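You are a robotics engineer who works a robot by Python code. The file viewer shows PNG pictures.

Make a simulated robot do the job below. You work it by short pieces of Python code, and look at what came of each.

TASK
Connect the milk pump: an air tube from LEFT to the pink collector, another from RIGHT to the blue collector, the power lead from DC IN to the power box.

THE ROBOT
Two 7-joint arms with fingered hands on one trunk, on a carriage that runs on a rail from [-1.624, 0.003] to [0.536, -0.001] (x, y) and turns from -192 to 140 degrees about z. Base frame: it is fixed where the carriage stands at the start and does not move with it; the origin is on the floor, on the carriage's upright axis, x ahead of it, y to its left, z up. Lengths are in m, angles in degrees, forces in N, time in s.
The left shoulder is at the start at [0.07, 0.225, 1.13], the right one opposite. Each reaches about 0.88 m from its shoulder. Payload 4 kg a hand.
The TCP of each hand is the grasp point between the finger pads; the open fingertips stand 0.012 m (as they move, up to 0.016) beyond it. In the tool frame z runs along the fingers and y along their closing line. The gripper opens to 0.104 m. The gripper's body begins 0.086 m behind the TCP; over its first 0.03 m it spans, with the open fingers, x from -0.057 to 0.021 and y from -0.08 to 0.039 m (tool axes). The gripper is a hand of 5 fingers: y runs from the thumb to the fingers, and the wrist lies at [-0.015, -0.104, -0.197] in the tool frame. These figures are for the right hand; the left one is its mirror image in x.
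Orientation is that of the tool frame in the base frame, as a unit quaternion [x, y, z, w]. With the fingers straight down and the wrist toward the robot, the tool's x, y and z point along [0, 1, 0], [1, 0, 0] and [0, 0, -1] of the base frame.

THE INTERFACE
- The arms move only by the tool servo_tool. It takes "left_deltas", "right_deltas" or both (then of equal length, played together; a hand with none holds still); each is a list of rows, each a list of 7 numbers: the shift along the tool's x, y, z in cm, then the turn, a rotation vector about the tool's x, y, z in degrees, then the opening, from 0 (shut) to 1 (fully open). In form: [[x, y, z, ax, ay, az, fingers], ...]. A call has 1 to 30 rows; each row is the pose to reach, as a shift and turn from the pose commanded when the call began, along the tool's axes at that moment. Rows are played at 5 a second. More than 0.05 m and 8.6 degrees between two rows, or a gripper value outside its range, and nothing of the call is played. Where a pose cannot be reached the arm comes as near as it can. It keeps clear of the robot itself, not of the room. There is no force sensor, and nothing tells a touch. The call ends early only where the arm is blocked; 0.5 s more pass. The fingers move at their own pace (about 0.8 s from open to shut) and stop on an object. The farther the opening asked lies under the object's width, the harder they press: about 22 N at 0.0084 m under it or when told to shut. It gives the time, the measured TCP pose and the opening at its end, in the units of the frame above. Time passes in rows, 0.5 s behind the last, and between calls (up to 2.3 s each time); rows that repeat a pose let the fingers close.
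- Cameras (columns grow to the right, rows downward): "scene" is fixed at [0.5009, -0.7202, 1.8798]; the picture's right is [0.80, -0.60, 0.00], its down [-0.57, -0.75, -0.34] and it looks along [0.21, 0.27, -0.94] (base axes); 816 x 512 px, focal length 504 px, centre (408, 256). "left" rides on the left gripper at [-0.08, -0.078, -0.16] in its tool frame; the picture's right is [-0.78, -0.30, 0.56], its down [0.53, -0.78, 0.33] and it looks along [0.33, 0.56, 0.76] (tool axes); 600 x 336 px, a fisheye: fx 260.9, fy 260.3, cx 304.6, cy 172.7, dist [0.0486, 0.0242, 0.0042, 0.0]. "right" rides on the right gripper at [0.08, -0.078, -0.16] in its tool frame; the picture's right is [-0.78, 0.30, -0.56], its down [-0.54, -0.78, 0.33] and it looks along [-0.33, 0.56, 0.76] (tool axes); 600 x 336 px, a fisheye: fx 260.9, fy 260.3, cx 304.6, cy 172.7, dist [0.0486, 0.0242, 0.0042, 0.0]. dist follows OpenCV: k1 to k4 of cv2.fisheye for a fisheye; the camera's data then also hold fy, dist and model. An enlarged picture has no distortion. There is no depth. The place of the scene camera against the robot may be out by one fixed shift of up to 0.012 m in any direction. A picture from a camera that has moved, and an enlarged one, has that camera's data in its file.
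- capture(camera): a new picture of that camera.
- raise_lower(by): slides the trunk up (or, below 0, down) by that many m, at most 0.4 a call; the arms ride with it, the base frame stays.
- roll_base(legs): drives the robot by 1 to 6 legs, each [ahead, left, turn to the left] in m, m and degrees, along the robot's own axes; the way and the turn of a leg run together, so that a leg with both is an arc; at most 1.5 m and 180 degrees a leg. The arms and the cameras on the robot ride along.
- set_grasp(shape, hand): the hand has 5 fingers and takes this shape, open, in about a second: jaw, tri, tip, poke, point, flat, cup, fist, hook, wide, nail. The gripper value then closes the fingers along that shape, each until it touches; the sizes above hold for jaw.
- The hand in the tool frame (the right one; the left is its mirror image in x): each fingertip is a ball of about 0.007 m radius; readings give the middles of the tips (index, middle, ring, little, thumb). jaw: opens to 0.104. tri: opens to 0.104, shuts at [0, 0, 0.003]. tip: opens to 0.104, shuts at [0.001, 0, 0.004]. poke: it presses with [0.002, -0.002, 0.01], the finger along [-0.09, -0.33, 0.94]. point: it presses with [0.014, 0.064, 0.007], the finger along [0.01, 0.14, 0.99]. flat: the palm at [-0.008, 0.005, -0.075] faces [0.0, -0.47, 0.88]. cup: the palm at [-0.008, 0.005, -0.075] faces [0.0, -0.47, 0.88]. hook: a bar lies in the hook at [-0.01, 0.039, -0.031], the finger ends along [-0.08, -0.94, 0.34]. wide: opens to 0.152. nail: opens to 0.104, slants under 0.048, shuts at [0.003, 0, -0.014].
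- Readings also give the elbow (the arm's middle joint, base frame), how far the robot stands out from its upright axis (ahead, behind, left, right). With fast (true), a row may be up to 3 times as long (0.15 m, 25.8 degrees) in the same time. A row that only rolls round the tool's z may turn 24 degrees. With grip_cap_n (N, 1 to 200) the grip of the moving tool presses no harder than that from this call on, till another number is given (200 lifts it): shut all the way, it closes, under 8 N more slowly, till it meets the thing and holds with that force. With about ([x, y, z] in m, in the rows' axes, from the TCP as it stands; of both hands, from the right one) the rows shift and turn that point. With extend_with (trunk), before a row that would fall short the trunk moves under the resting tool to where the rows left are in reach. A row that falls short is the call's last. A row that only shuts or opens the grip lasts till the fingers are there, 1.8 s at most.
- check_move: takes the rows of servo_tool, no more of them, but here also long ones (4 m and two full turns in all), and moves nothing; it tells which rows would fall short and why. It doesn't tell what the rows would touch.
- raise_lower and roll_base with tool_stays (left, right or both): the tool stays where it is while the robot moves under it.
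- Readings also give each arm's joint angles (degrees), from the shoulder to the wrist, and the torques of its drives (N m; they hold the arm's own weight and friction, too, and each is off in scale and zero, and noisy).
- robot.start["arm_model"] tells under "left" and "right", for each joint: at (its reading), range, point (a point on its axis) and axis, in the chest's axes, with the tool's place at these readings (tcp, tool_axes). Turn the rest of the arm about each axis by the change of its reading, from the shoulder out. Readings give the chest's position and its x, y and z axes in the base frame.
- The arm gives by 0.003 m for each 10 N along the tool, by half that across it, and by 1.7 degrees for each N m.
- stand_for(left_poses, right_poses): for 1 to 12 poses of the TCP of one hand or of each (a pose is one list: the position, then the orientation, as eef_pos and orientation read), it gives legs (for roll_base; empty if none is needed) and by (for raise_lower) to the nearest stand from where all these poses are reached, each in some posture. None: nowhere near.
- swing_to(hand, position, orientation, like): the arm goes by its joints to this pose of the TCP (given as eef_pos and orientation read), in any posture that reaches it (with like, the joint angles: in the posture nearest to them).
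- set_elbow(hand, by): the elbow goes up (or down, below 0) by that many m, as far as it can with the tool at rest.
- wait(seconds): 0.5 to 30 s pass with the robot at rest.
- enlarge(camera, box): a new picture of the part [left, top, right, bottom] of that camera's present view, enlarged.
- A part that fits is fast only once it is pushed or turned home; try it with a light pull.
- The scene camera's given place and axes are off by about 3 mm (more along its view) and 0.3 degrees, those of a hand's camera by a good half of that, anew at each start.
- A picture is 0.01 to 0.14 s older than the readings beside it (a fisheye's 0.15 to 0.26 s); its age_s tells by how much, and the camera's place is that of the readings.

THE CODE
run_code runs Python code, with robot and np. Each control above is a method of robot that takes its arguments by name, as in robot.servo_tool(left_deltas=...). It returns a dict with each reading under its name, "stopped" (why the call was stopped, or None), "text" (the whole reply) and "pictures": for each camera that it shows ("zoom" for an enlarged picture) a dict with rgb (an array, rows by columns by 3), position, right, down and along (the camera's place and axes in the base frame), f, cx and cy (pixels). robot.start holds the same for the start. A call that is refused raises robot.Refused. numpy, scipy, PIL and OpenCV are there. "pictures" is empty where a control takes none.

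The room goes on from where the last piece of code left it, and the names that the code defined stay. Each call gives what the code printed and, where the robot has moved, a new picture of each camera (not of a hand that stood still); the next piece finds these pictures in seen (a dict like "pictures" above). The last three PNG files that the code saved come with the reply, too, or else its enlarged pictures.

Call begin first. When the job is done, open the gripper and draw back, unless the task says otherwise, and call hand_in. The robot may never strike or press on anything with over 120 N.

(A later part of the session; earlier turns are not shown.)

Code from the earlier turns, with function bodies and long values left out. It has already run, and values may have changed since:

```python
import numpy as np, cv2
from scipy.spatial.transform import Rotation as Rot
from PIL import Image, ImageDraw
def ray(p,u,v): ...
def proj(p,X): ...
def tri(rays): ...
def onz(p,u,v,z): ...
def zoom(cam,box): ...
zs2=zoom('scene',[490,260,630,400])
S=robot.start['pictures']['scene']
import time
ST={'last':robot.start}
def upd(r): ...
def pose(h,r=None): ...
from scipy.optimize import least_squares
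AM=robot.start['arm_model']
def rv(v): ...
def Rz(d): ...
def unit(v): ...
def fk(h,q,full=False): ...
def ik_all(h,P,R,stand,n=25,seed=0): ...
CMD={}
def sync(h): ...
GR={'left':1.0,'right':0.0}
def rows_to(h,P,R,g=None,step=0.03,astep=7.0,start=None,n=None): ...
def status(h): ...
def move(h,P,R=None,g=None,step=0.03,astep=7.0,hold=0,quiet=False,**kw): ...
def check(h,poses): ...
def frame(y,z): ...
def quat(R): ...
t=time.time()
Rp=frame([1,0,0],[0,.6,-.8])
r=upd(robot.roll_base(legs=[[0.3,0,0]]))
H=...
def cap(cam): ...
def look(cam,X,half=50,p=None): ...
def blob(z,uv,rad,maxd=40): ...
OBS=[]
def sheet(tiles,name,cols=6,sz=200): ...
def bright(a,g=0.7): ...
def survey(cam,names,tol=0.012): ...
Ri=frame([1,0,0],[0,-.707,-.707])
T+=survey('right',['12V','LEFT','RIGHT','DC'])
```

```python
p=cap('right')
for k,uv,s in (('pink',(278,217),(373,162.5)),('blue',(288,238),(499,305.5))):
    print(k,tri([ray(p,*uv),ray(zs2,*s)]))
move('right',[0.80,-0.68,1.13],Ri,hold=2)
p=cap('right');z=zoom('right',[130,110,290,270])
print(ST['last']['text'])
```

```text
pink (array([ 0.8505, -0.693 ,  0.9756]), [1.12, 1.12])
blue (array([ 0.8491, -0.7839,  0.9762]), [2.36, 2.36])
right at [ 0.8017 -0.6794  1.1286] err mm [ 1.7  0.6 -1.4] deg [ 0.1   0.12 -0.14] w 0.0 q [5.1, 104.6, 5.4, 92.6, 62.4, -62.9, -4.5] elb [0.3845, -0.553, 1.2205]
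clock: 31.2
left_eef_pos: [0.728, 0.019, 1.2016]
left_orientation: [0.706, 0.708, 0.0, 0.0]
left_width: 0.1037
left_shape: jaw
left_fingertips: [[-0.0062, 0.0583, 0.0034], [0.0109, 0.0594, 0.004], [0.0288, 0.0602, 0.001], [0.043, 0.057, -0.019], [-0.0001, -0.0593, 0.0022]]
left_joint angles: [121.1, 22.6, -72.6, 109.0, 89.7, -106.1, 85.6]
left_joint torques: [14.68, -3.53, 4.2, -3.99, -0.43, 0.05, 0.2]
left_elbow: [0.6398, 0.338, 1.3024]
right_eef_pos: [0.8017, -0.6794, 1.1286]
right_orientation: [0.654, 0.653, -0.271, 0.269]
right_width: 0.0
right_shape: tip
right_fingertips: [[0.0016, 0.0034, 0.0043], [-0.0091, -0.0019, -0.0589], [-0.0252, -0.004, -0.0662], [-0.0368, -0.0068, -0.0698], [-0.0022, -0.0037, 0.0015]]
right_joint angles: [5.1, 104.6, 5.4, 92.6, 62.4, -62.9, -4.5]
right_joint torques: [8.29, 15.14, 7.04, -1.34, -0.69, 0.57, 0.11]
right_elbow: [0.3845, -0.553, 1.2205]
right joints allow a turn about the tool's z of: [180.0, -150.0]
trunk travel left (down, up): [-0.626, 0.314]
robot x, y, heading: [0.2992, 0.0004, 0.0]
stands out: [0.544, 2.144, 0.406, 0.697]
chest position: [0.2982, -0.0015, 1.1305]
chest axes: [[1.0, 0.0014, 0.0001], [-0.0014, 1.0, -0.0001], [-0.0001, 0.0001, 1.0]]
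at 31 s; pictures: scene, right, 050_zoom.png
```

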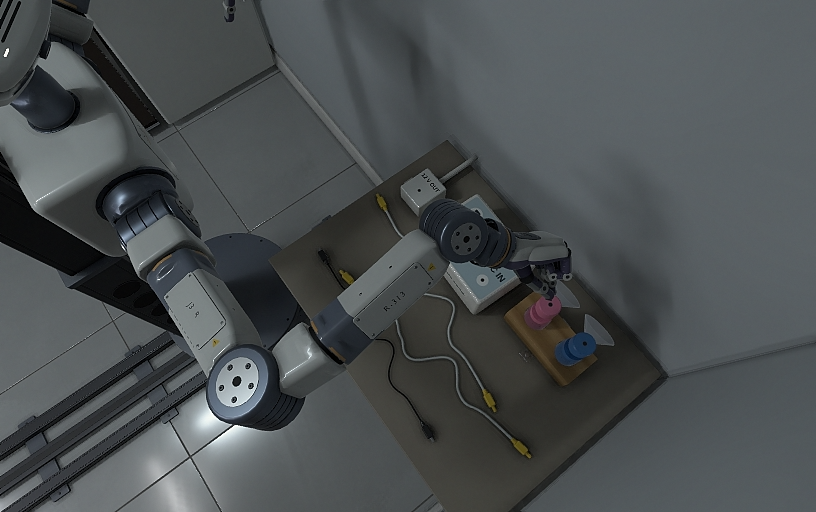

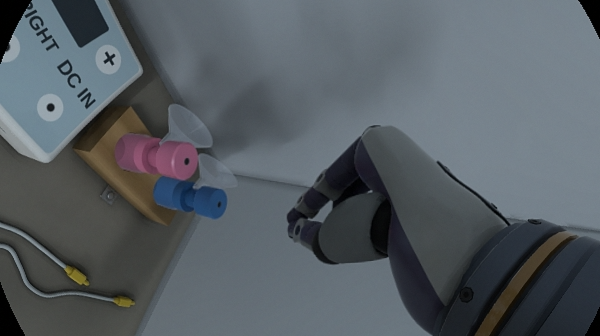

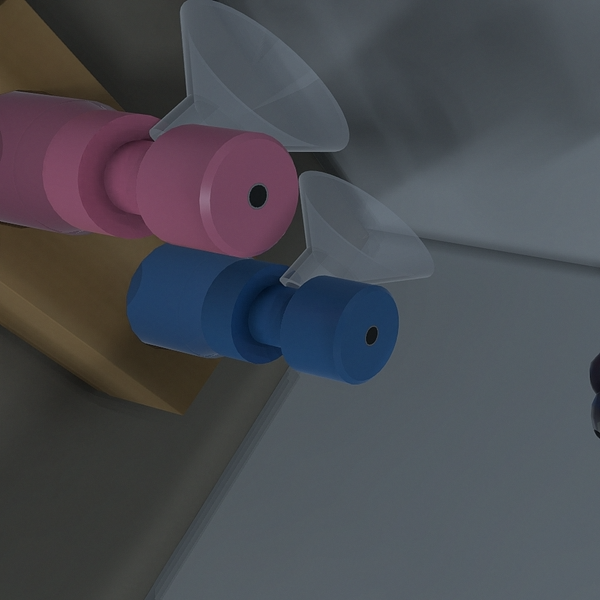

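```python
for k,uv,s in (('pink',(257.5,195.5),(373,162.5)),('blue',(371.5,335.5),(499,305.5))):
    X,e=tri([ray(z,*uv),ray(zs2,*s)]);print(k,X,e);H[k]=X
T=survey('right',['RIGHT','DC','pink','blue'])
Rv=frame([1,0,0],[0,-.25,-1])
move('right',[0.80,-0.80,1.10],Rv,hold=2)
T+=survey('right',['LEFT','RIGHT','DC','pink','blue'])
R3=frame([.7,-.7,0],[0,0,-1])
move('right',[0.74,-0.72,1.08],R3,hold=2)
T+=survey('right',list(H))
sheet(T,'s.png')
```

```text
pink [ 0.8495 -0.6932  0.9757] [2.13, 2.13]
blue [ 0.8484 -0.7836  0.9777] [2.38, 2.38]
right at [ 0.8027 -0.799   1.099 ] err mm [ 2.7  1.  -1. ] deg [-0.1  -0.15  0.1 ] w 0.0 q [-44.8, 115.5, 34.1, 26.0, 128.9, -65.4, -53.0] elb [0.4923, -0.5321, 1.2314]
right at [ 0.7423 -0.7211  1.0787] err mm [ 2.3 -1.1 -1.3] deg [-0.17 -0.19 -0.08] w 0.0 q [20.8, 105.1, -14.4, 78.2, 83.4, -67.4, 32.2] elb [0.3578, -0.5572, 1.2183]
at 35 s; pictures: scene, right, s.png
```

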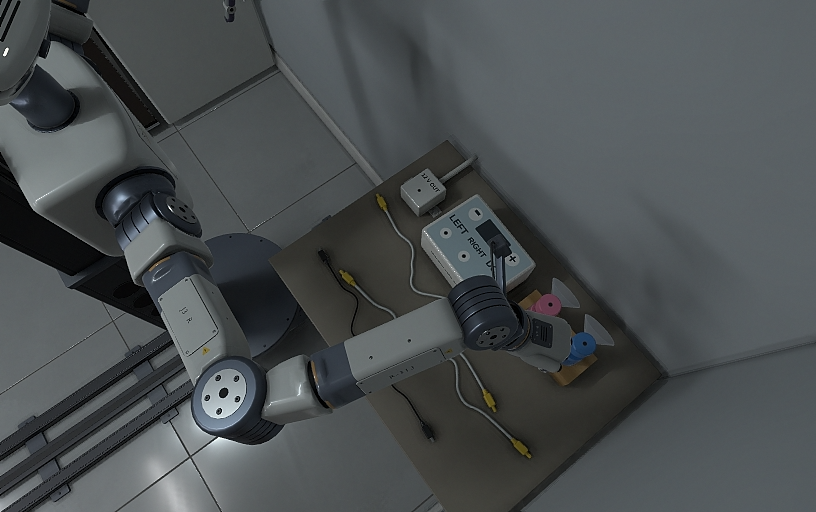

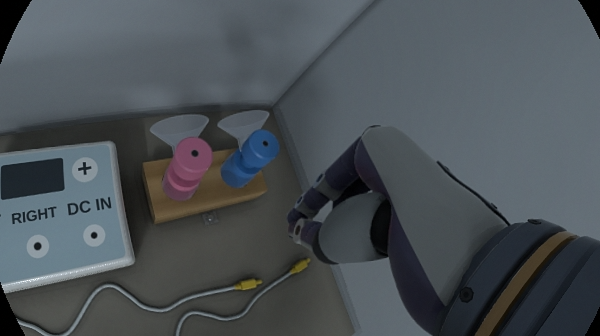

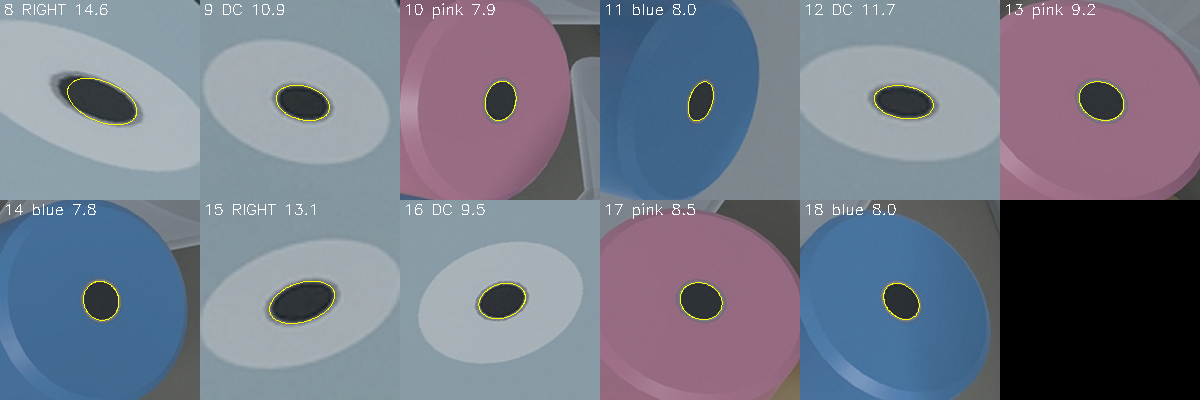

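```python
OBS[8]['bad']=True
move('right',[0.80,-0.60,1.06],frame([1,0,0],[0,0,-1]),hold=2)
T=survey('right',['12V','LEFT','RIGHT','DC'])
move('right',[0.80,-0.50,1.05],frame([1,0,0],[0,.45,-.9]),hold=2)
T+=survey('right',['12V','LEFT','RIGHT'])
move('right',[0.70,-0.45,1.03],frame([.8,-.6,0],[0,0,-1]),hold=2)
T+=survey('right',['12V','LEFT','RIGHT','DC','pink','blue'])
move('right',[0.62,-0.62,1.03],frame([.8,-.6,0],[0,0,-1]),hold=2)
T+=survey('right',['LEFT','RIGHT','DC','pink','blue'])
sheet(T,'s.png')
```

```text
right at [ 0.8009 -0.5985  1.0587] err mm [ 0.9  1.5 -1.3] deg [-0.16  0.   -0.16] w 0.0 q [2.4, 99.5, 8.1, 82.5, 102.0, -64.7, -6.4] elb [0.3867, -0.5605, 1.1877]
right at [ 0.8021 -0.4989  1.0504] err mm [2.1 1.1 0.4] deg [-0.07 -0.28 -0.23] w 0.0 q [5.1, 89.6, 10.7, 87.5, 113.1, -68.0, 5.2] elb [0.3906, -0.565, 1.1352]
right at [ 0.7013 -0.4489  1.0286] err mm [ 1.3  1.1 -1.4] deg [-0.   -0.26  0.  ] w 0.0 q [-9.2, 78.5, 36.5, 131.3, 62.5, -103.9, 62.4] elb [0.3797, -0.5601, 1.0757]
right at [ 0.6211 -0.62    1.0289] err mm [ 1.1  0.  -1.1] deg [-0.   -0.26  0.  ] w 0.0 q [-25.1, 60.6, 71.3, 114.7, 58.2, -104.2, 21.7] elb [0.3144, -0.532, 0.9917]
at 43 s; pictures: scene, right, s.png
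```

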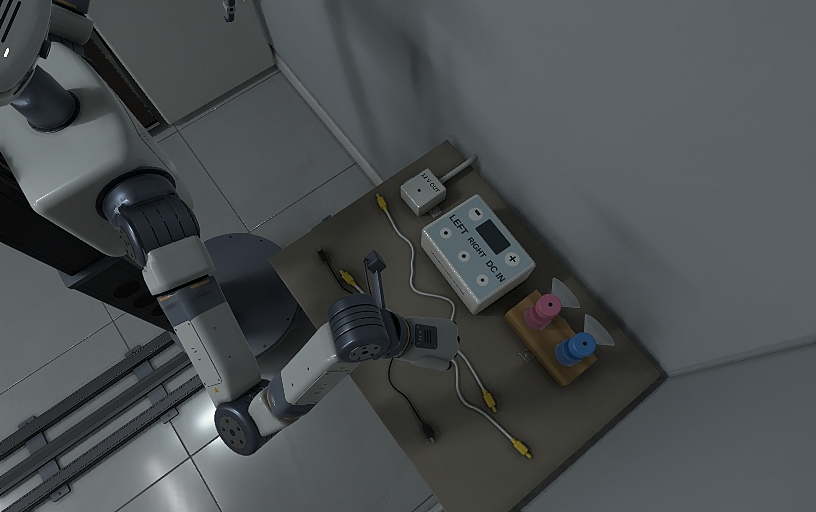

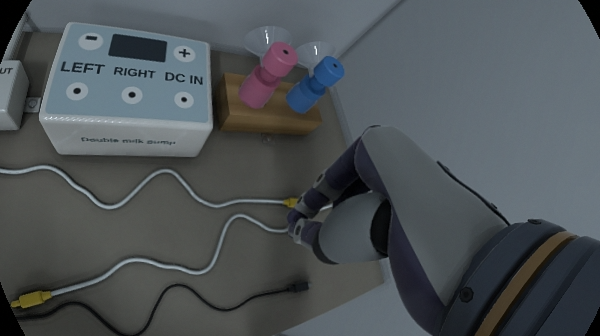

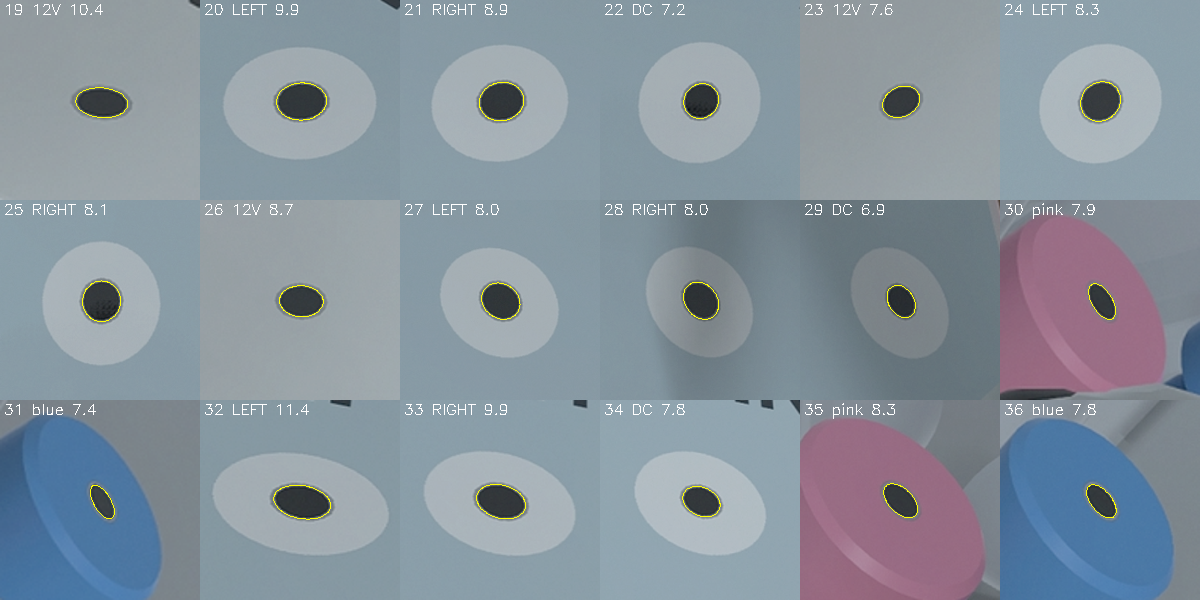

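```python
T=survey('scene',list(H),tol=0.014)
sheet(T,'s.png')
CAL={c:np.zeros(6) for c in ('left','right','scene')}
def corr(p,cam=None,cal=None):
    cam=cam or p['cam'];c=(cal or CAL)[cam]
    B=np.array([p['right'],p['down'],p['along']]).T;U,_,Vt=np.linalg.svd(B);B=U@Vt
    q=dict(p);q['position']=np.array(p['position'])+B@c[:3];B2=B@rv(c[3:])
    q['right'],q['down'],q['along']=B2.T;return q
def bundle(verbose=True):
    global CAL
    ks=list(H);ob=[o for o in OBS if not o.get('bad')];cams=['left','right','scene']
    def un(x): return {k:x[3*i:3*i+3] for i,k in enumerate(ks)},{c:x[3*len(ks)+6*i:3*len(ks)+6*i+6] for i,c in enumerate(cams)}
    def f(x,det=False):
        h,cal=un(x);res=[]
        for o in ob:
            a,d=ray(corr(o['z'],cal=cal),*o['uv']);v=h[o['k']]-a;res.append((v-(v@d)*d)/0.0004)
        if det: return np.array(res)*0.4
        pr=[cal[c]/np.r_[[s]*3,[np.radians(t)]*3] for c,s,t in zip(cams,(.002,.002,.008),(.2,.2,.3))]
        return np.r_[np.ravel(res),np.ravel(pr)]
    x0=np.r_[np.ravel([H[k] for k in ks]),np.ravel([CAL[c] for c in cams])]
    s=least_squares(f,x0,x_scale=1e-3,loss='soft_l1',f_scale=2);h,cal=un(s.x)
    H.update(h);CAL.update(cal);e=f(s.x,True)
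    sd=np.sqrt(np.diag(np.linalg.inv(s.jac.T@s.jac)))*1000
    for i,k in enumerate(ks): print(k,H[k],sd[3*i:3*i+3].round(2))
    for c in cams: print(c,(CAL[c][:3]*1000).round(2),np.degrees(CAL[c][3:]).round(3))
    if verbose: print([(OBS.index(o) if 0 else i,o['k'],round(float(np.linalg.norm(r)),2)) for i,(o,r) in enumerate(zip(ob,e))])
bundle()
```

```text
12V [ 0.8329 -0.3165  0.8707] [0.44 0.38 0.81]
LEFT [ 0.8011 -0.4459  0.918 ] [0.38 0.28 0.52]
RIGHT [ 0.7979 -0.5075  0.9187] [0.36 0.28 0.47]
DC [ 0.7951 -0.5691  0.9188] [0.34 0.29 0.47]
pink [ 0.8441 -0.6894  0.9814] [0.43 0.37 0.55]
blue [ 0.8437 -0.7787  0.9818] [0.45 0.51 0.61]
left [0. 0. 0.] [ 0. -0.  0.]
right [-1.41 -2.72  1.6 ] [-0.48   0.228 -0.102]
scene [-3.36  0.82  5.63] [ 0.03  -0.07   0.103]
[(0, '12V', 1.39), (1, 'LEFT', 1.05), (2, 'RIGHT', 0.69), (3, 'DC', 0.24), (4, '12V', 0.67), (5, 'LEFT', 0.78), (6, 'RIGHT', 0.92), (7, 'DC', 1.28), (8, 'DC', 1.58), (9, 'pink', 0.77), (10, 'blue', 0.5), (11, 'DC', 0.49), (12, 'pink', 0.5), (13, 'blue', 0.44), (14, 'RIGHT', 0.54), (15, 'DC', 0.74), (16, 'pink', 0.69), (17, 'blue', 0.75), (18, '12V', 0.91), (19, 'LEFT', 0.87), (20, 'RIGHT', 0.95), (21, 'DC', 0.92), (22, '12V', 0.59), (23, 'LEFT', 0.21), (24, 'RIGHT', 0.17), (25, '12V', 0.22), (26, 'LEFT', 0.4), (27, 'RIGHT', 0.32), (28, 'DC', 0.34), (29, 'pink', 0.73), (30, 'blue', 0.64), (31, 'LEFT', 0.31), (32, 'RIGHT', 0.47), (33, 'DC', 0.49), (34, 'pink', 0.64), (35, 'blue', 0.6), (36, '12V', 0.05), (37, 'LEFT', 0.06), (38, 'RIGHT', 0.07), (39, 'DC', 0.07), (40, 'pink', 0.09), (41, 'blue', 0.09)]
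at 43 s; pictures: s.png
```

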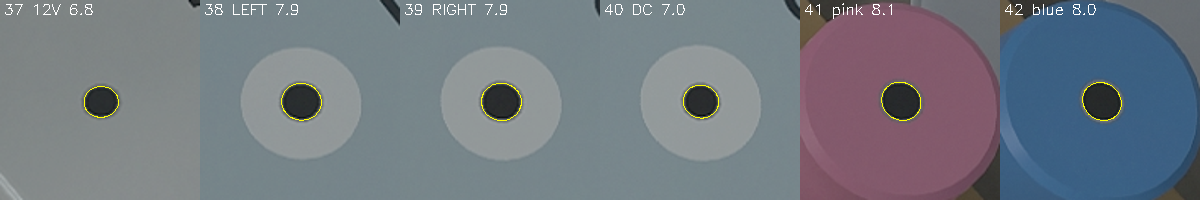

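```python
upd(robot.set_elbow(hand='right',by=0.15));sync('right');status('right')
upd(robot.set_grasp(shape='tip',hand='left'));GR['left']=0.05
RL=frame([1,0,0],[0,-.87,-.5])
check('left',[([0.75,-0.08,0.98],RL)])
move('left',[0.75,-0.08,0.98],RL,hold=2)
move('right',[0.66,-0.42,1.0],frame([1,0,0],[0,0,-1]),g=0.3,hold=2)
```

```text
right P [ 0.6214 -0.6197  1.0288] z [-0.0027  0.0009 -1.    ] y [ 0.8    -0.6    -0.0027] w 0.0 q [-65.6, 63.5, 94.1, 114.6, 70.8, -86.6, 30.4] elbow [0.2491, -0.5405, 1.0762] chest [0.2988, -0.0008, 1.1312]
every row is in reach
left fingertips at the last pose, as now bent (base frame): [[0.809, -0.082, 0.978], [0.747, -0.037, 0.993], [0.744, -0.023, 0.983], [0.742, -0.011, 0.976], [0.691, -0.082, 0.978]]
left at [ 0.7498 -0.0815  0.9785] err mm [-0.2 -1.5 -1.5] deg [0.02 0.   0.  ] w 0.005 q [67.7, 37.4, -81.0, 130.7, 21.9, -51.3, 128.6] elb [0.6331, 0.4152, 1.0261]
right at [ 0.6581 -0.4194  0.9978] err mm [-1.9  0.6 -2.2] deg [-0.32  0.   -0.16] w 0.0309 q [-46.3, 67.6, 72.1, 135.8, 79.3, -83.7, 24.5] elb [0.2913, -0.5461, 1.0468]
at 51 s; pictures: scene, right, left
```

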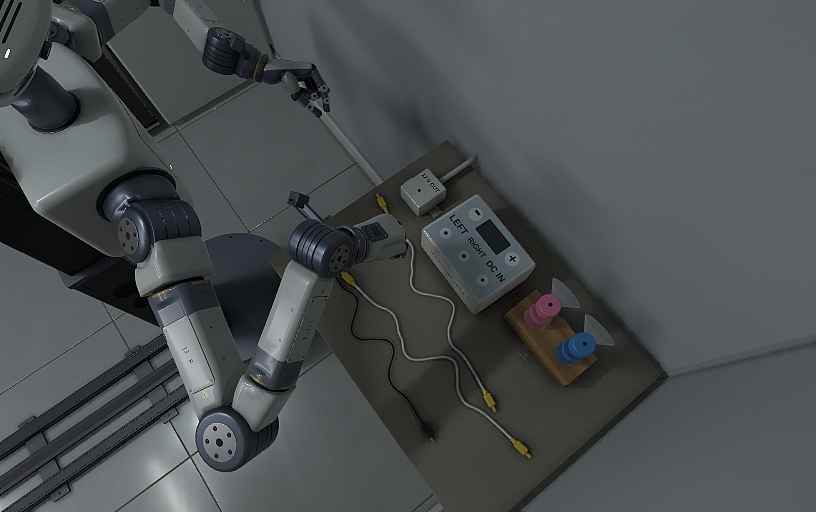

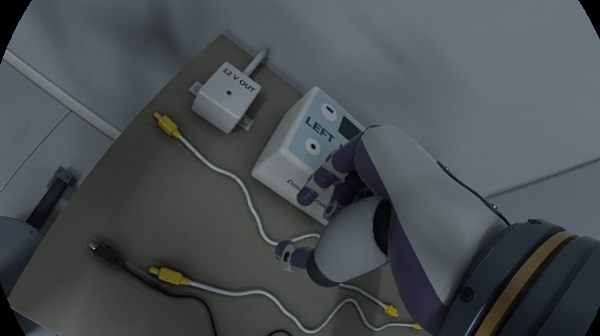

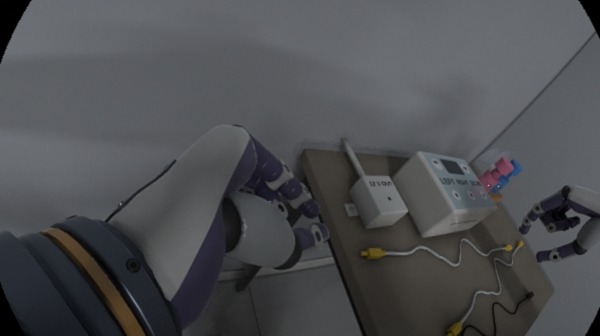

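```python
def rectify(z,X,half,up=(0,0,1),sz=600):
    # virtual pinhole looking at X; half = half width in m at X
    z=corr(z);a=np.array(X)-z['position'];D=np.linalg.norm(a);a/=D
    rr=unit(np.cross(a,up));dd=np.cross(a,rr);f=sz/2*D/half
    K=np.array([[z['f'],0,z['cx']],[0,z['f'],z['cy']],[0,0,1]]);K2=np.array([[f,0,sz/2],[0,f,sz/2],[0,0,1]])
    B=np.array([z['right'],z['down'],z['along']]);B2=np.array([rr,dd,a])
    Hm=K@B@B2.T@np.linalg.inv(K2)
    im=cv2.warpPerspective(z['rgb'],Hm,(sz,sz),flags=cv2.INTER_CUBIC|cv2.WARP_INVERSE_MAP)
    return dict(rgb=im,position=z['position'],right=rr,down=dd,along=a,f=f,cx=sz/2,cy=sz/2,cam=z['cam'],tcp=z.get('tcp'))
def view(cam,X,half=0.04,up=None,sz=600,p=None):
    p=p or cap(cam);p=dict(p);p['cam']=cam;pc=corr(p);D=np.linalg.norm(np.array(X)-p['position'])
    hp=max(half/D*p['f']*1.45,42 if cam=='scene' else 45);hp=min(hp,165)
    z=look(cam,X,hp,pc)
    if z is None: return None
    return rectify(z,X,half,up if up is not None else ((1,0,0) if cam=='scene' else (0,0,1)),sz)
def show(vs,name='v.png',marks=None,g=0.7,grid=True):
    ims=[]
    for v in vs:
        if v is None: continue
        a=np.ascontiguousarray(bright(v['rgb'],g));sz=a.shape[0]
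        if grid:
            for t in range(0,sz,50):
                cv2.line(a,(t,0),(t,6),(255,255,255),1);cv2.line(a,(0,t),(6,t),(255,255,255),1)
                if t%100==0 and t: cv2.putText(a,str(t),(t-12,18),0,.4,(255,255,255),1);cv2.putText(a,str(t),(8,t+4),0,.4,(255,255,255),1)
        for X in (marks or []):
            u,w=proj(v,X);cv2.circle(a,(int(round(u*16)),int(round(w*16))),40,(255,0,0),1,cv2.LINE_AA,4)
        ims.append(a)
    Image.fromarray(np.hstack(ims)).save(name)
T=survey('left',['12V','LEFT','RIGHT','DC'])
RL=Rz(-25)@frame([1,0,0],[0,-.87,-.5])
move('left',[0.74,-0.08,0.96],RL,hold=2)
T+=survey('left',['12V','LEFT','RIGHT','DC','pink','blue'])
sheet(T,'s.png')
show([view('left',[0.65,-0.42,1.05],0.12),view('right',[0.765,-0.27,0.82],0.06,up=(1,0,0))])
```

```text
left at [ 0.7414 -0.0791  0.9586] err mm [ 1.4  0.9 -1.4] deg [ 0.07 -0.19 -0.1 ] w 0.005 q [89.6, 39.6, -105.6, 117.5, 57.7, -10.7, 96.9] elb [0.6434, 0.4269, 1.1241]
at 53 s; pictures: scene, left, s.png, v.png
```

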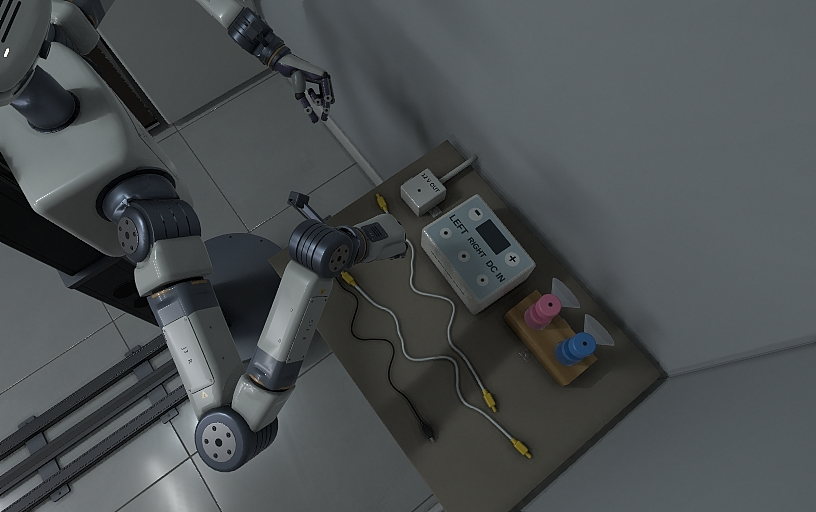

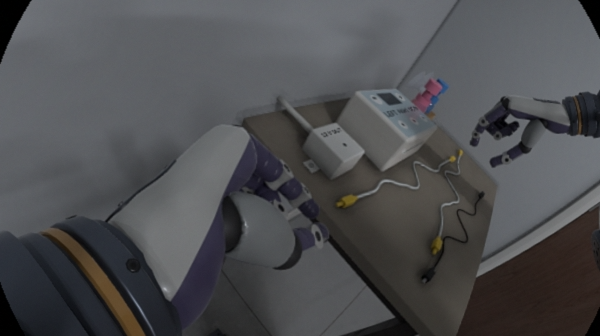

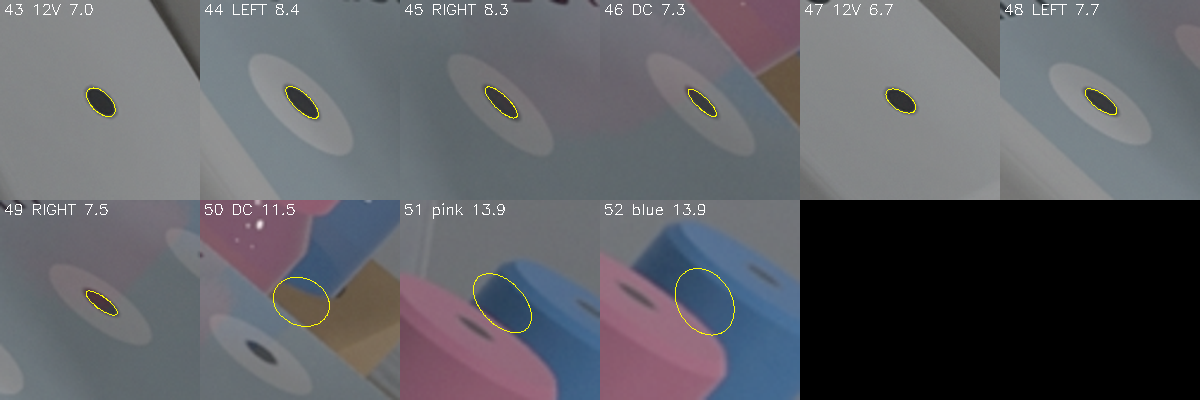

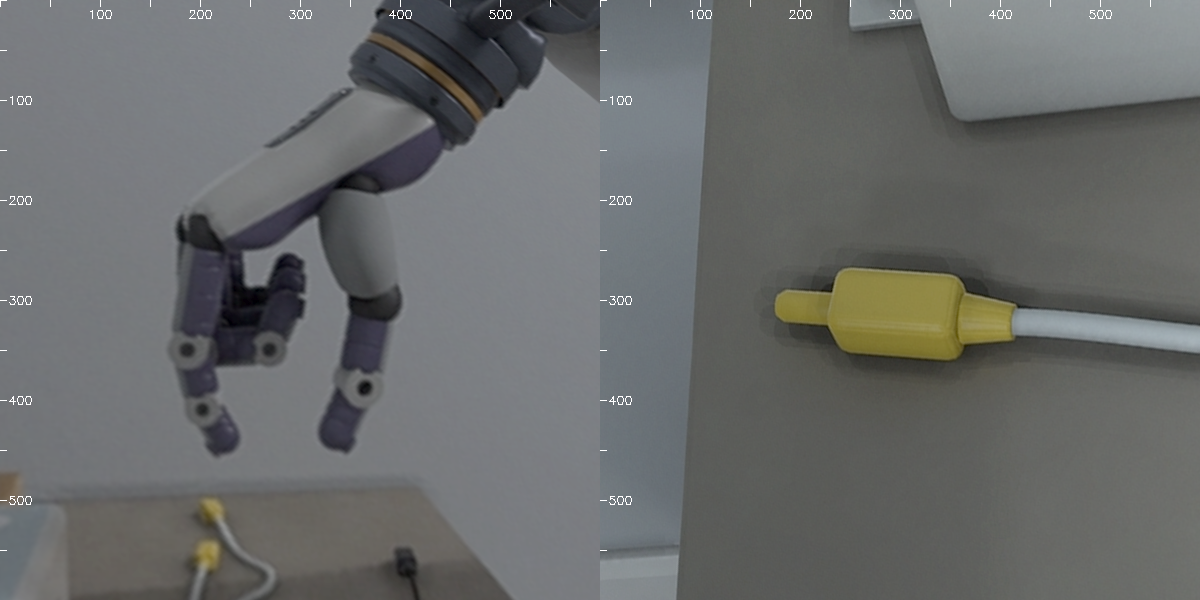

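```python
for i in (50,51,52): OBS[i]['bad']=True
bundle(False)
X=[0.762,-0.268,0.82]
va=[view('right',X,0.035,up=(1,0,0)),view('left',X,0.035),view('scene',X,0.035)]
show(va,'a.png')
move('right',[0.66,-0.42,1.0],frame([0.15,-1,0],[0,0,-1]),hold=2)
vh=view('left',[0.65,-0.42,1.05],0.1)
P,R=pose('right')
show([vh],'v.png',marks=[P+R@np.array(t) for t in ST['last']['right_fingertips']]+[P])
```

```text
12V [ 0.8329 -0.3165  0.8708] [0.36 0.31 0.48]
LEFT [ 0.801  -0.4459  0.9181] [0.33 0.27 0.37]
RIGHT [ 0.798  -0.5075  0.9185] [0.33 0.28 0.37]
DC [ 0.7951 -0.5691  0.9188] [0.33 0.29 0.41]
pink [ 0.8441 -0.6894  0.9814] [0.42 0.37 0.54]
blue [ 0.8437 -0.7788  0.9818] [0.44 0.5  0.6 ]
left [-0.34  0.39 -0.19] [ 0.088 -0.025 -0.071]
right [-1.41 -2.68  1.64] [-0.474  0.222 -0.094]
scene [-3.43  0.9   5.53] [ 0.035 -0.067  0.105]
right at [ 0.6583 -0.4195  0.9979] err mm [-1.7  0.5 -2.1] deg [ 0.03 -0.34  0.07] w 0.0309 q [-30.0, 98.8, 40.7, 136.6, 73.6, -115.5, 126.3] elb [0.4147, -0.5581, 1.1816]
at 56 s; pictures: scene, right, a.png, v.png
```

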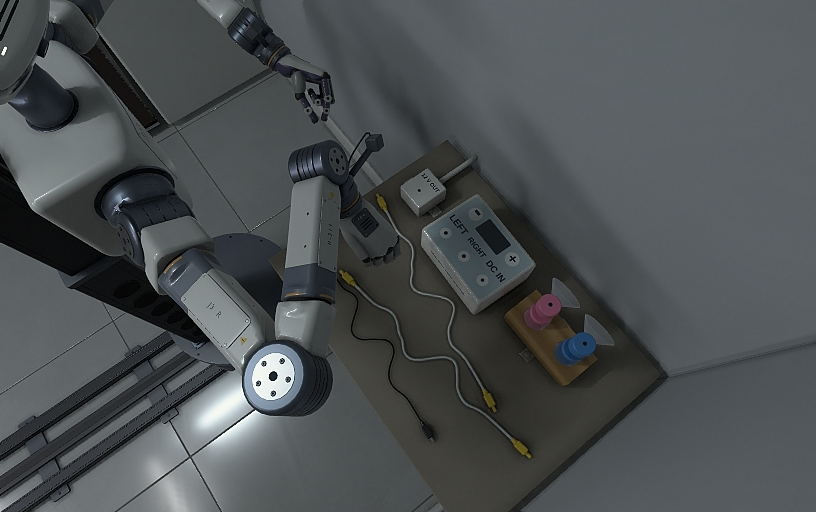

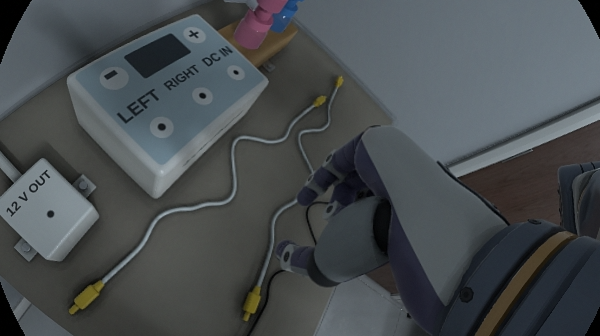

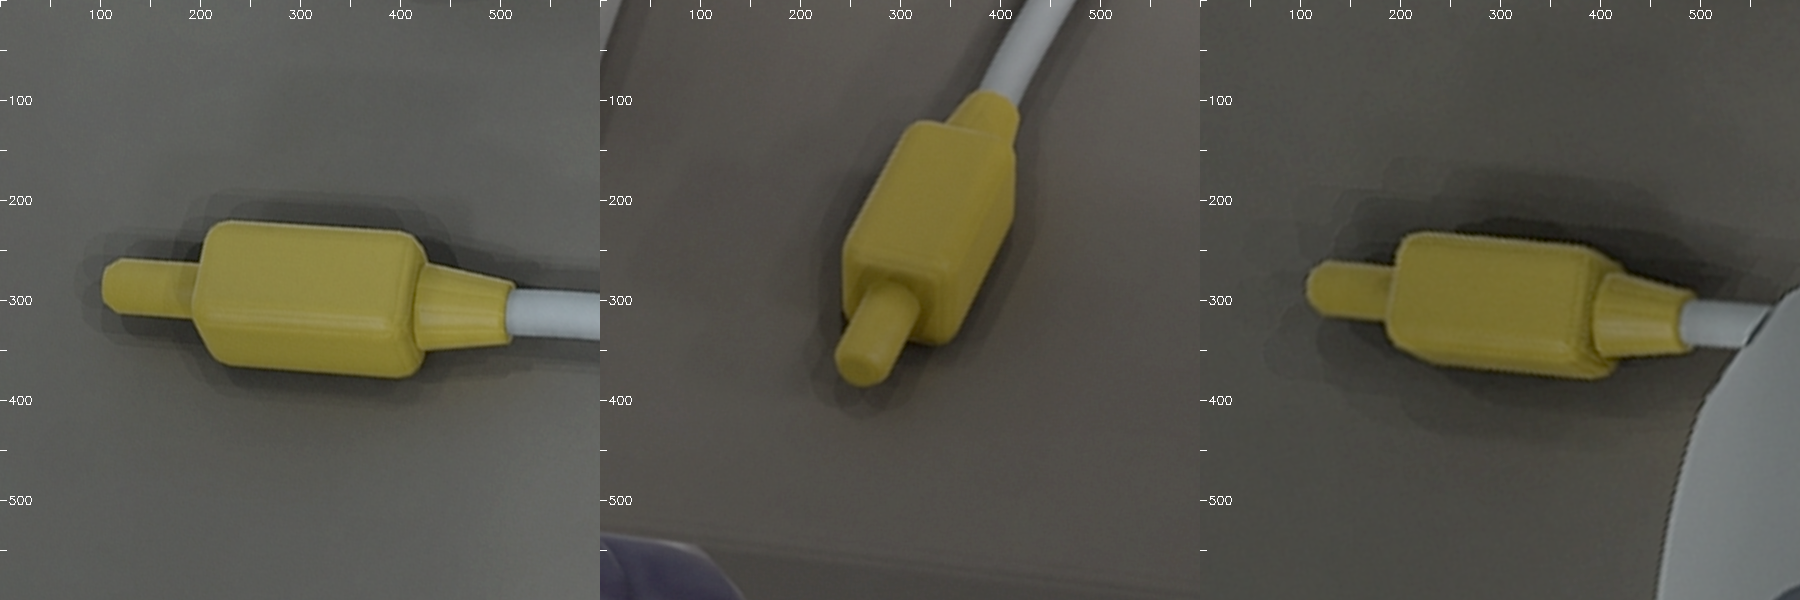

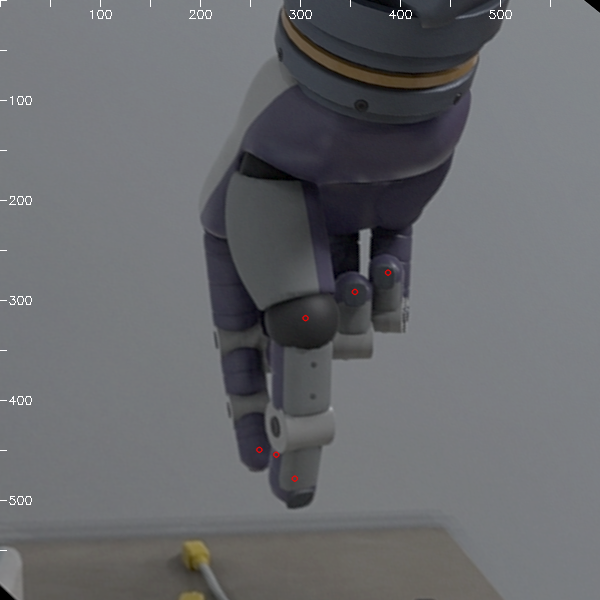

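```python
print(tri([ray(va[0],104,286),ray(va[1],261,363),ray(va[2],110,288)]),tri([ray(va[0],510,313),ray(va[1],399,105),ray(va[2],487,320)]))
# plug frame: origin at body front face centre, z toward the pin tip
def sdf(Pp,d):
    pl,pr,bl,bw,bh,rd,tl,t0,t1=d
    x,y,z=Pp[...,0],Pp[...,1],Pp[...,2];r=np.hypot(x,y)
    q=np.stack([abs(x)-bh/2+rd,abs(y)-bw/2+rd,abs(z+bl/2)-bl/2+rd],-1)
    b=np.linalg.norm(np.maximum(q,0),axis=-1)+np.minimum(q.max(-1),0)-rd
    c=0.0015;q=np.stack([r-pr+c,abs(z-pl/2+0.002)-(pl/2+0.002)+c],-1)
    p=np.linalg.norm(np.maximum(q,0),axis=-1)+np.minimum(q.max(-1),0)-c
    s=np.clip((-z-bl)/tl,0,1);q=np.stack([r-(t0+(t1-t0)*s),abs(z+bl+tl/2-0.001)-tl/2-0.001],-1)
    t=np.linalg.norm(np.maximum(q,0),axis=-1)+np.minimum(q.max(-1),0)
    return np.minimum(np.minimum(b,p),t)
def rays_of(v,uv):
    uv=np.asarray(uv,float);d=np.outer((uv[:,0]-v['cx'])/v['f'],v['right'])+np.outer((uv[:,1]-v['cy'])/v['f'],v['down'])+v['along']
    return d/np.linalg.norm(d,axis=1)[:,None]
def raymin(v,uv,O,R,d,n=61):
    D=rays_of(v,uv)@R;o=R.T@(v['position']-O);c=np.array([0,0,-0.012])
    t=((c-o)@D.T)[:,None]+np.linspace(-.03,.03,n)[None]
    s=sdf(o+t[...,None]*D[:,None,:],d);i=s.argmin(1);t0=t[np.arange(len(t)),i]
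    t=t0[:,None]+np.linspace(-.001,.001,9)[None]
    return sdf(o+t[...,None]*D[:,None,:],d).min(1)
def ymask(v):
    a=cv2.GaussianBlur(v['rgb'].astype(float),(0,0),1.2);y=((a[...,0]+a[...,1])/2-a[...,2])
    hi=np.percentile(y[y>0.5*y.max()],40) if y.max()>15 else 1e9
    return (y>0.5*hi)&(a[...,0]>a[...,1]*.9)
def ycont(v,step=6):
    m=ymask(v).astype(np.uint8);cs=[c[:,0] for c in cv2.findContours(m,cv2.RETR_EXTERNAL,cv2.CHAIN_APPROX_NONE)[0] if len(c)>40]
    return np.vstack(cs)[::step] if cs else np.zeros((0,2))
def outline(v,O,R,d,a):
    sz=a.shape[0];g=np.arange(0,sz,4)+1.5;U,V=np.meshgrid(g,g)
    s=raymin(v,np.c_[U.ravel(),V.ravel()],O,R,d,41).reshape(U.shape)
    s=cv2.resize(s,(sz,sz),interpolation=cv2.INTER_LINEAR)
    cs=cv2.findContours((s<0).astype(np.uint8),cv2.RETR_EXTERNAL,cv2.CHAIN_APPROX_NONE)[0]
    for c in cs:
        for q in c[::4,0]: cv2.circle(a,tuple(int(x) for x in q),0,(255,0,0),1);a[q[1],min(q[0]+1,sz-1)]=(255,0,0)
def showfit(vs,O,R,d,name='v.png',marks=None,g=0.7):
    out=[]
    for v in vs:
        w=dict(v);a=np.ascontiguousarray(bright(v['rgb'],g));outline(v,O,R,d,a);w['rgb']=a;out.append(w)
    show(out,name,marks,g=1)
DY=np.array([.012,.0032,.026,.014,.014,.002,.010,.005,.0035])
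cs=[ycont(v) for v in va]
O0=np.array([.765,-.259,.82]);R0=frame([1,0,0],[.1,1,0])
def f(x):
    O=O0+x[:3];R=R0@rv(x[3:6]*30);d=DY+x[6:15];out=[]
    for i,(v,c) in enumerate(zip(va,cs)):
        sh=np.zeros(3) if i==2 else v['right']*x[15+2*i]+v['down']*x[16+2*i]
        out.append(raymin(v,c,O+sh,R,d)/1e-4)
    return np.r_[np.concatenate(out),x[15:]/3e-4]
s=least_squares(f,np.zeros(19),x_scale=1e-3,diff_step=None,loss='soft_l1',max_nfev=40)
O=O0+s.x[:3];R=R0@rv(s.x[3:6]*30);DY=DY+s.x[6:15];print(O,R,DY*1000,s.x[15:]*1000,np.std(s.fun)*.1)
showfit(va,O,R,DY)
```

```text
(array([ 0.7628, -0.2472,  0.8285]), [1.19, 0.53, 0.74]) (array([ 0.7544, -0.2944,  0.8285]), [1.18, 0.43, 1.15])
[ 0.7616 -0.2597  0.8279] [[-0.0053  0.9832  0.1822]
 [ 0.0134 -0.1821  0.9832]
 [ 0.9999  0.0076 -0.0122]] [12.0612  3.0388 25.2988 13.7017 13.3428  2.7512  9.3576  4.8472  3.5112] [-0.9774  1.5109  0.242   0.2703] 0.15430962369624773
at 56 s; pictures: v.png
```

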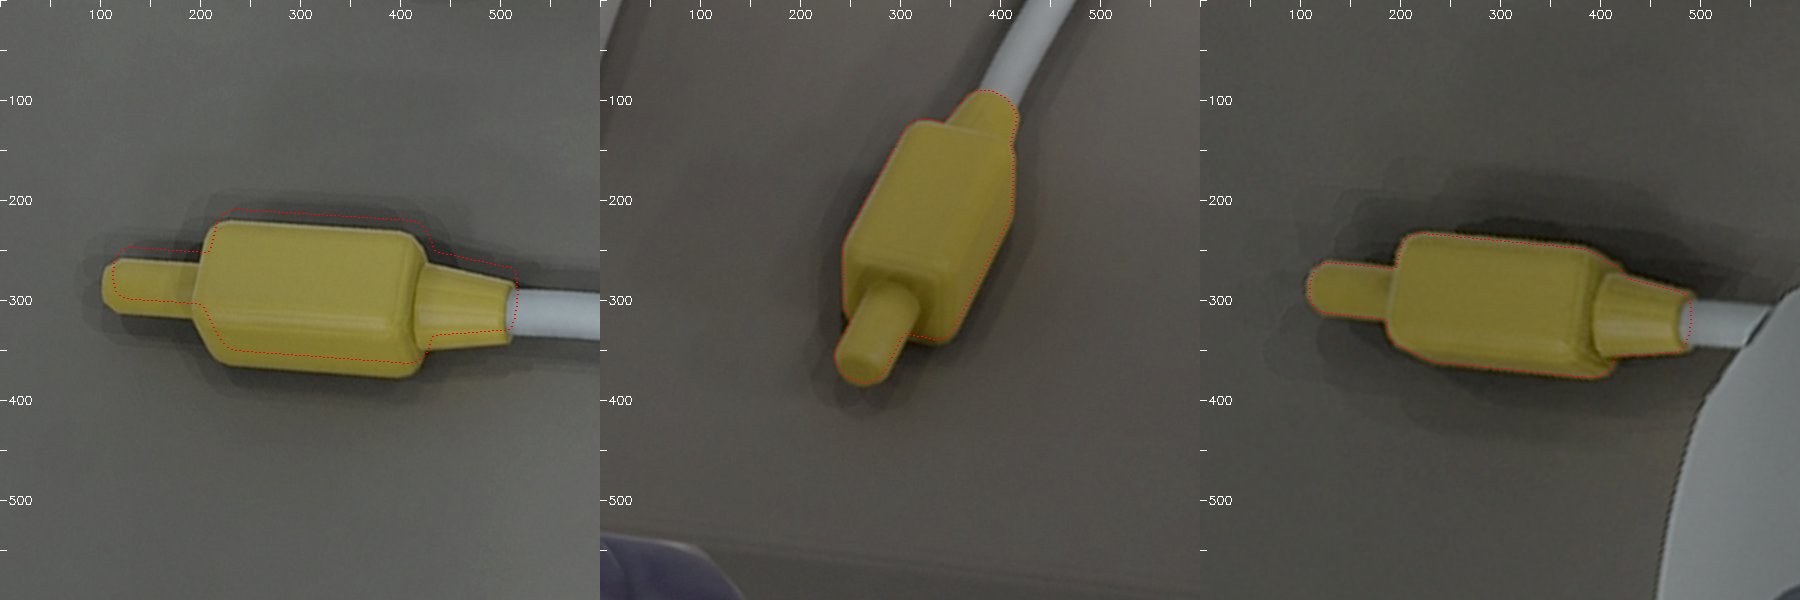

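```python
ZT=0.821
DY=np.array([.012,.0031,.0256,.0138,.0136,.0026,.0095,.0049,.0035])
DOWN=np.array([0,0,-1.])
def grasp_pose(O,p,a=40,s=0.015,zc=0.0088,side=1):
    p=unit([p[0],p[1],0]);z=np.cos(np.radians(a))*DOWN+np.sin(np.radians(a))*p
    y=side*np.cross(DOWN,p);R=frame(y,z)
    c=np.array(O)-p*s;c[2]=ZT+zc
    return c-R@np.array([0.0005,0,0.0035]),R
Pg,Rg=grasp_pose(O,R[:,2]);print(Pg,Rg)
Oy1=O.copy();Ry1=R.copy()
move('right',[0.68,-0.36,1.0],frame([1,0,0],[0,0.2,-1]),g=0.27)
check('right',[(Pg+[0,0,.08],Rg),(Pg,Rg)])
move('right',Pg+[-0.003,0,.08],Rg,hold=2)
```

```text
[ 0.7584 -0.2771  0.8322] [[ 0.1396  0.9833  0.1171]
 [ 0.7532 -0.1822  0.632 ]
 [ 0.6428  0.     -0.766 ]]
right at [ 0.6783 -0.3594  0.9996] err mm [-1.7  0.6 -0.4] deg [-0.03 -0.23 -0.1 ] w 0.0294 q [-17.6, 65.8, 46.4, 136.4, 80.4, -88.1, 34.1] elb [0.3452, -0.5423, 1.0045]
every row is in reach
right fingertips at the last pose, as now bent (base frame): [[0.78, -0.279, 0.829], [0.748, -0.312, 0.863], [0.741, -0.33, 0.858], [0.738, -0.343, 0.856], [0.737, -0.272, 0.83]]
right at [ 0.7547 -0.2749  0.9107] err mm [-0.7  2.2 -1.5] deg [ 0.04 -0.    0.05] w 0.0294 q [-12.3, 55.5, 16.0, 129.6, 67.3, -59.3, 49.9] elb [0.3491, -0.5107, 0.9401]
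at 60 s; pictures: scene, right
```

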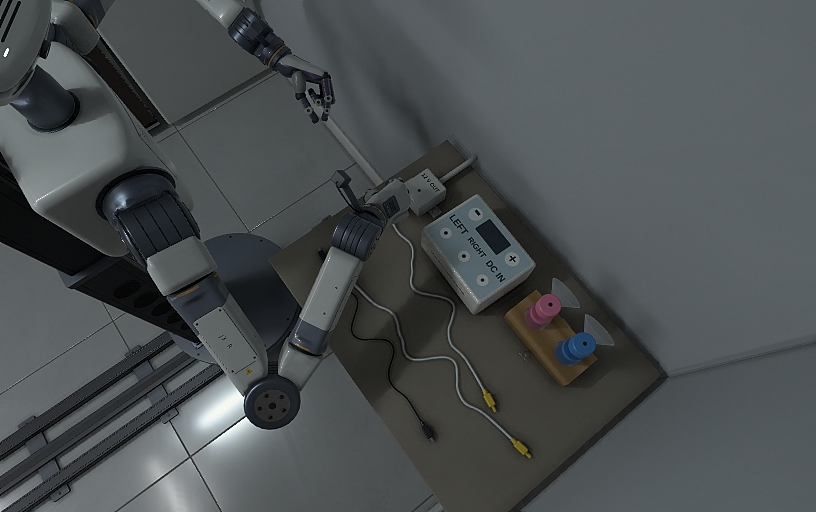

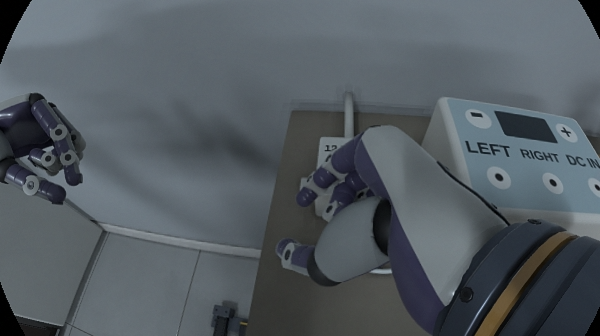

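```python
upd(robot.raise_lower(by=0.07,tool_stays='both'));status('right')
upd(robot.set_elbow(hand='right',by=0.12));status('right');status('left')
sync('left');sync('right')
move('right',Pg+[-0.003,0,.045],Rg,hold=2)
def tips(h='right'):
    P,R=pose(h);t=ST['last'][h+'_fingertips'];return [P+R@np.array(t[0]),P+R@np.array(t[4])]
X=Pg+[0.015,0,.03]
show([view('left',X,0.07),view('scene',X,0.07),view('right',tips()[0]*.5+tips()[1]*.5,0.05)],marks=tips())
```

```text
right P [ 0.7543 -0.277   0.9112] z [ 0.1166  0.6326 -0.7656] y [ 0.9834 -0.1814 -0.0001] w 0.0294 q [-16.6, 50.2, 11.2, 125.0, 62.7, -52.4, 42.7] elbow [0.3296, -0.4899, 0.9887] chest [0.2988, -0.0001, 1.1966]
right P [ 0.7545 -0.277   0.9117] z [ 0.1166  0.6326 -0.7656] y [ 0.9834 -0.1814 -0.0001] w 0.0294 q [-22.4, 74.7, 1.5, 124.9, 59.7, -29.0, 61.9] elbow [0.3559, -0.5533, 1.1086] chest [0.2995, -0.0002, 1.1997]
left P [ 0.7413 -0.0802  0.9577] z [-0.3664 -0.7849 -0.4996] y [ 0.9059 -0.4234  0.0008] w 0.005 q [77.5, 38.5, -103.6, 112.8, 48.8, -8.8, 95.4] elbow [0.6407, 0.4188, 1.1356] chest [0.2995, -0.0002, 1.1997]
right at [ 0.7552 -0.277   0.8753] err mm [-0.2  0.1 -1.9] deg [ 0.02 -0.15 -0.  ] w 0.0294 q [-18.2, 70.3, -5.8, 121.3, 57.2, -27.6, 58.5] elb [0.3524, -0.5462, 1.0831]
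at 64 s; pictures: scene, right, v.png
```

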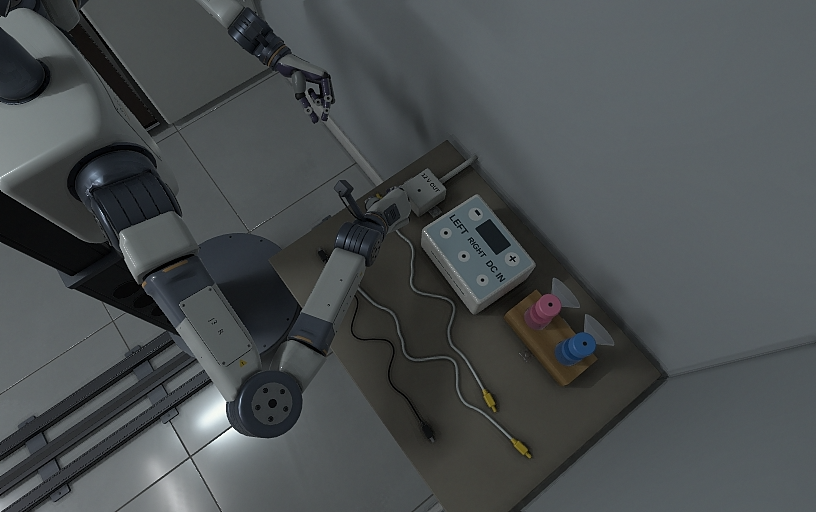

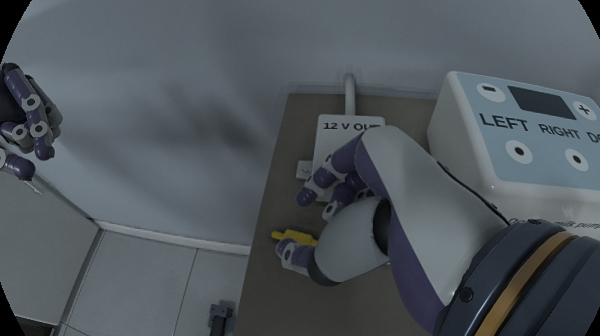

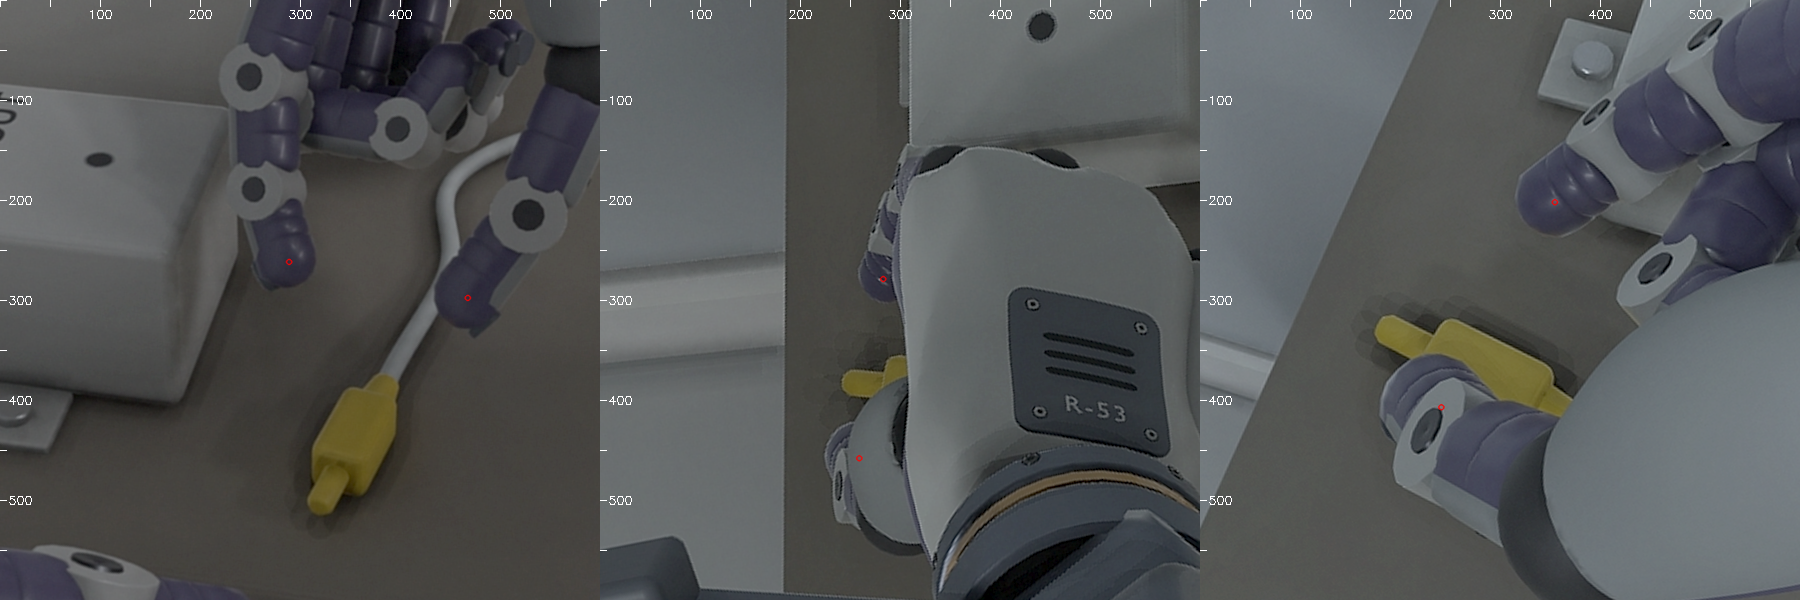

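```python
move('right',Pg+[0,0,.012],Rg,step=0.012,hold=2)
move('right',Pg+[0,0,.002],Rg,step=0.004,hold=2)
X=Pg
vs=[view('left',X,0.04),view('right',X,0.04)]
print(tips())
show(vs,marks=tips())
```

```text
right at [ 0.7593 -0.2777  0.8429] err mm [ 0.9 -0.6 -1.3] deg [ 0.02 -0.15 -0.  ] w 0.0294 q [-14.8, 66.3, -11.3, 117.3, 56.3, -26.2, 54.7] elb [0.3526, -0.5345, 1.0612]
right at [ 0.7582 -0.277   0.8337] err mm [-0.2  0.1 -0.5] deg [ 0.02 -0.15 -0.  ] w 0.0294 q [-14.3, 65.3, -12.6, 116.1, 56.0, -25.5, 53.5] elb [0.3521, -0.5325, 1.0544]
[array([ 0.7791, -0.2773,  0.8311]), array([ 0.7372, -0.2713,  0.8311])]
at 66 s; pictures: scene, right, v.png
```

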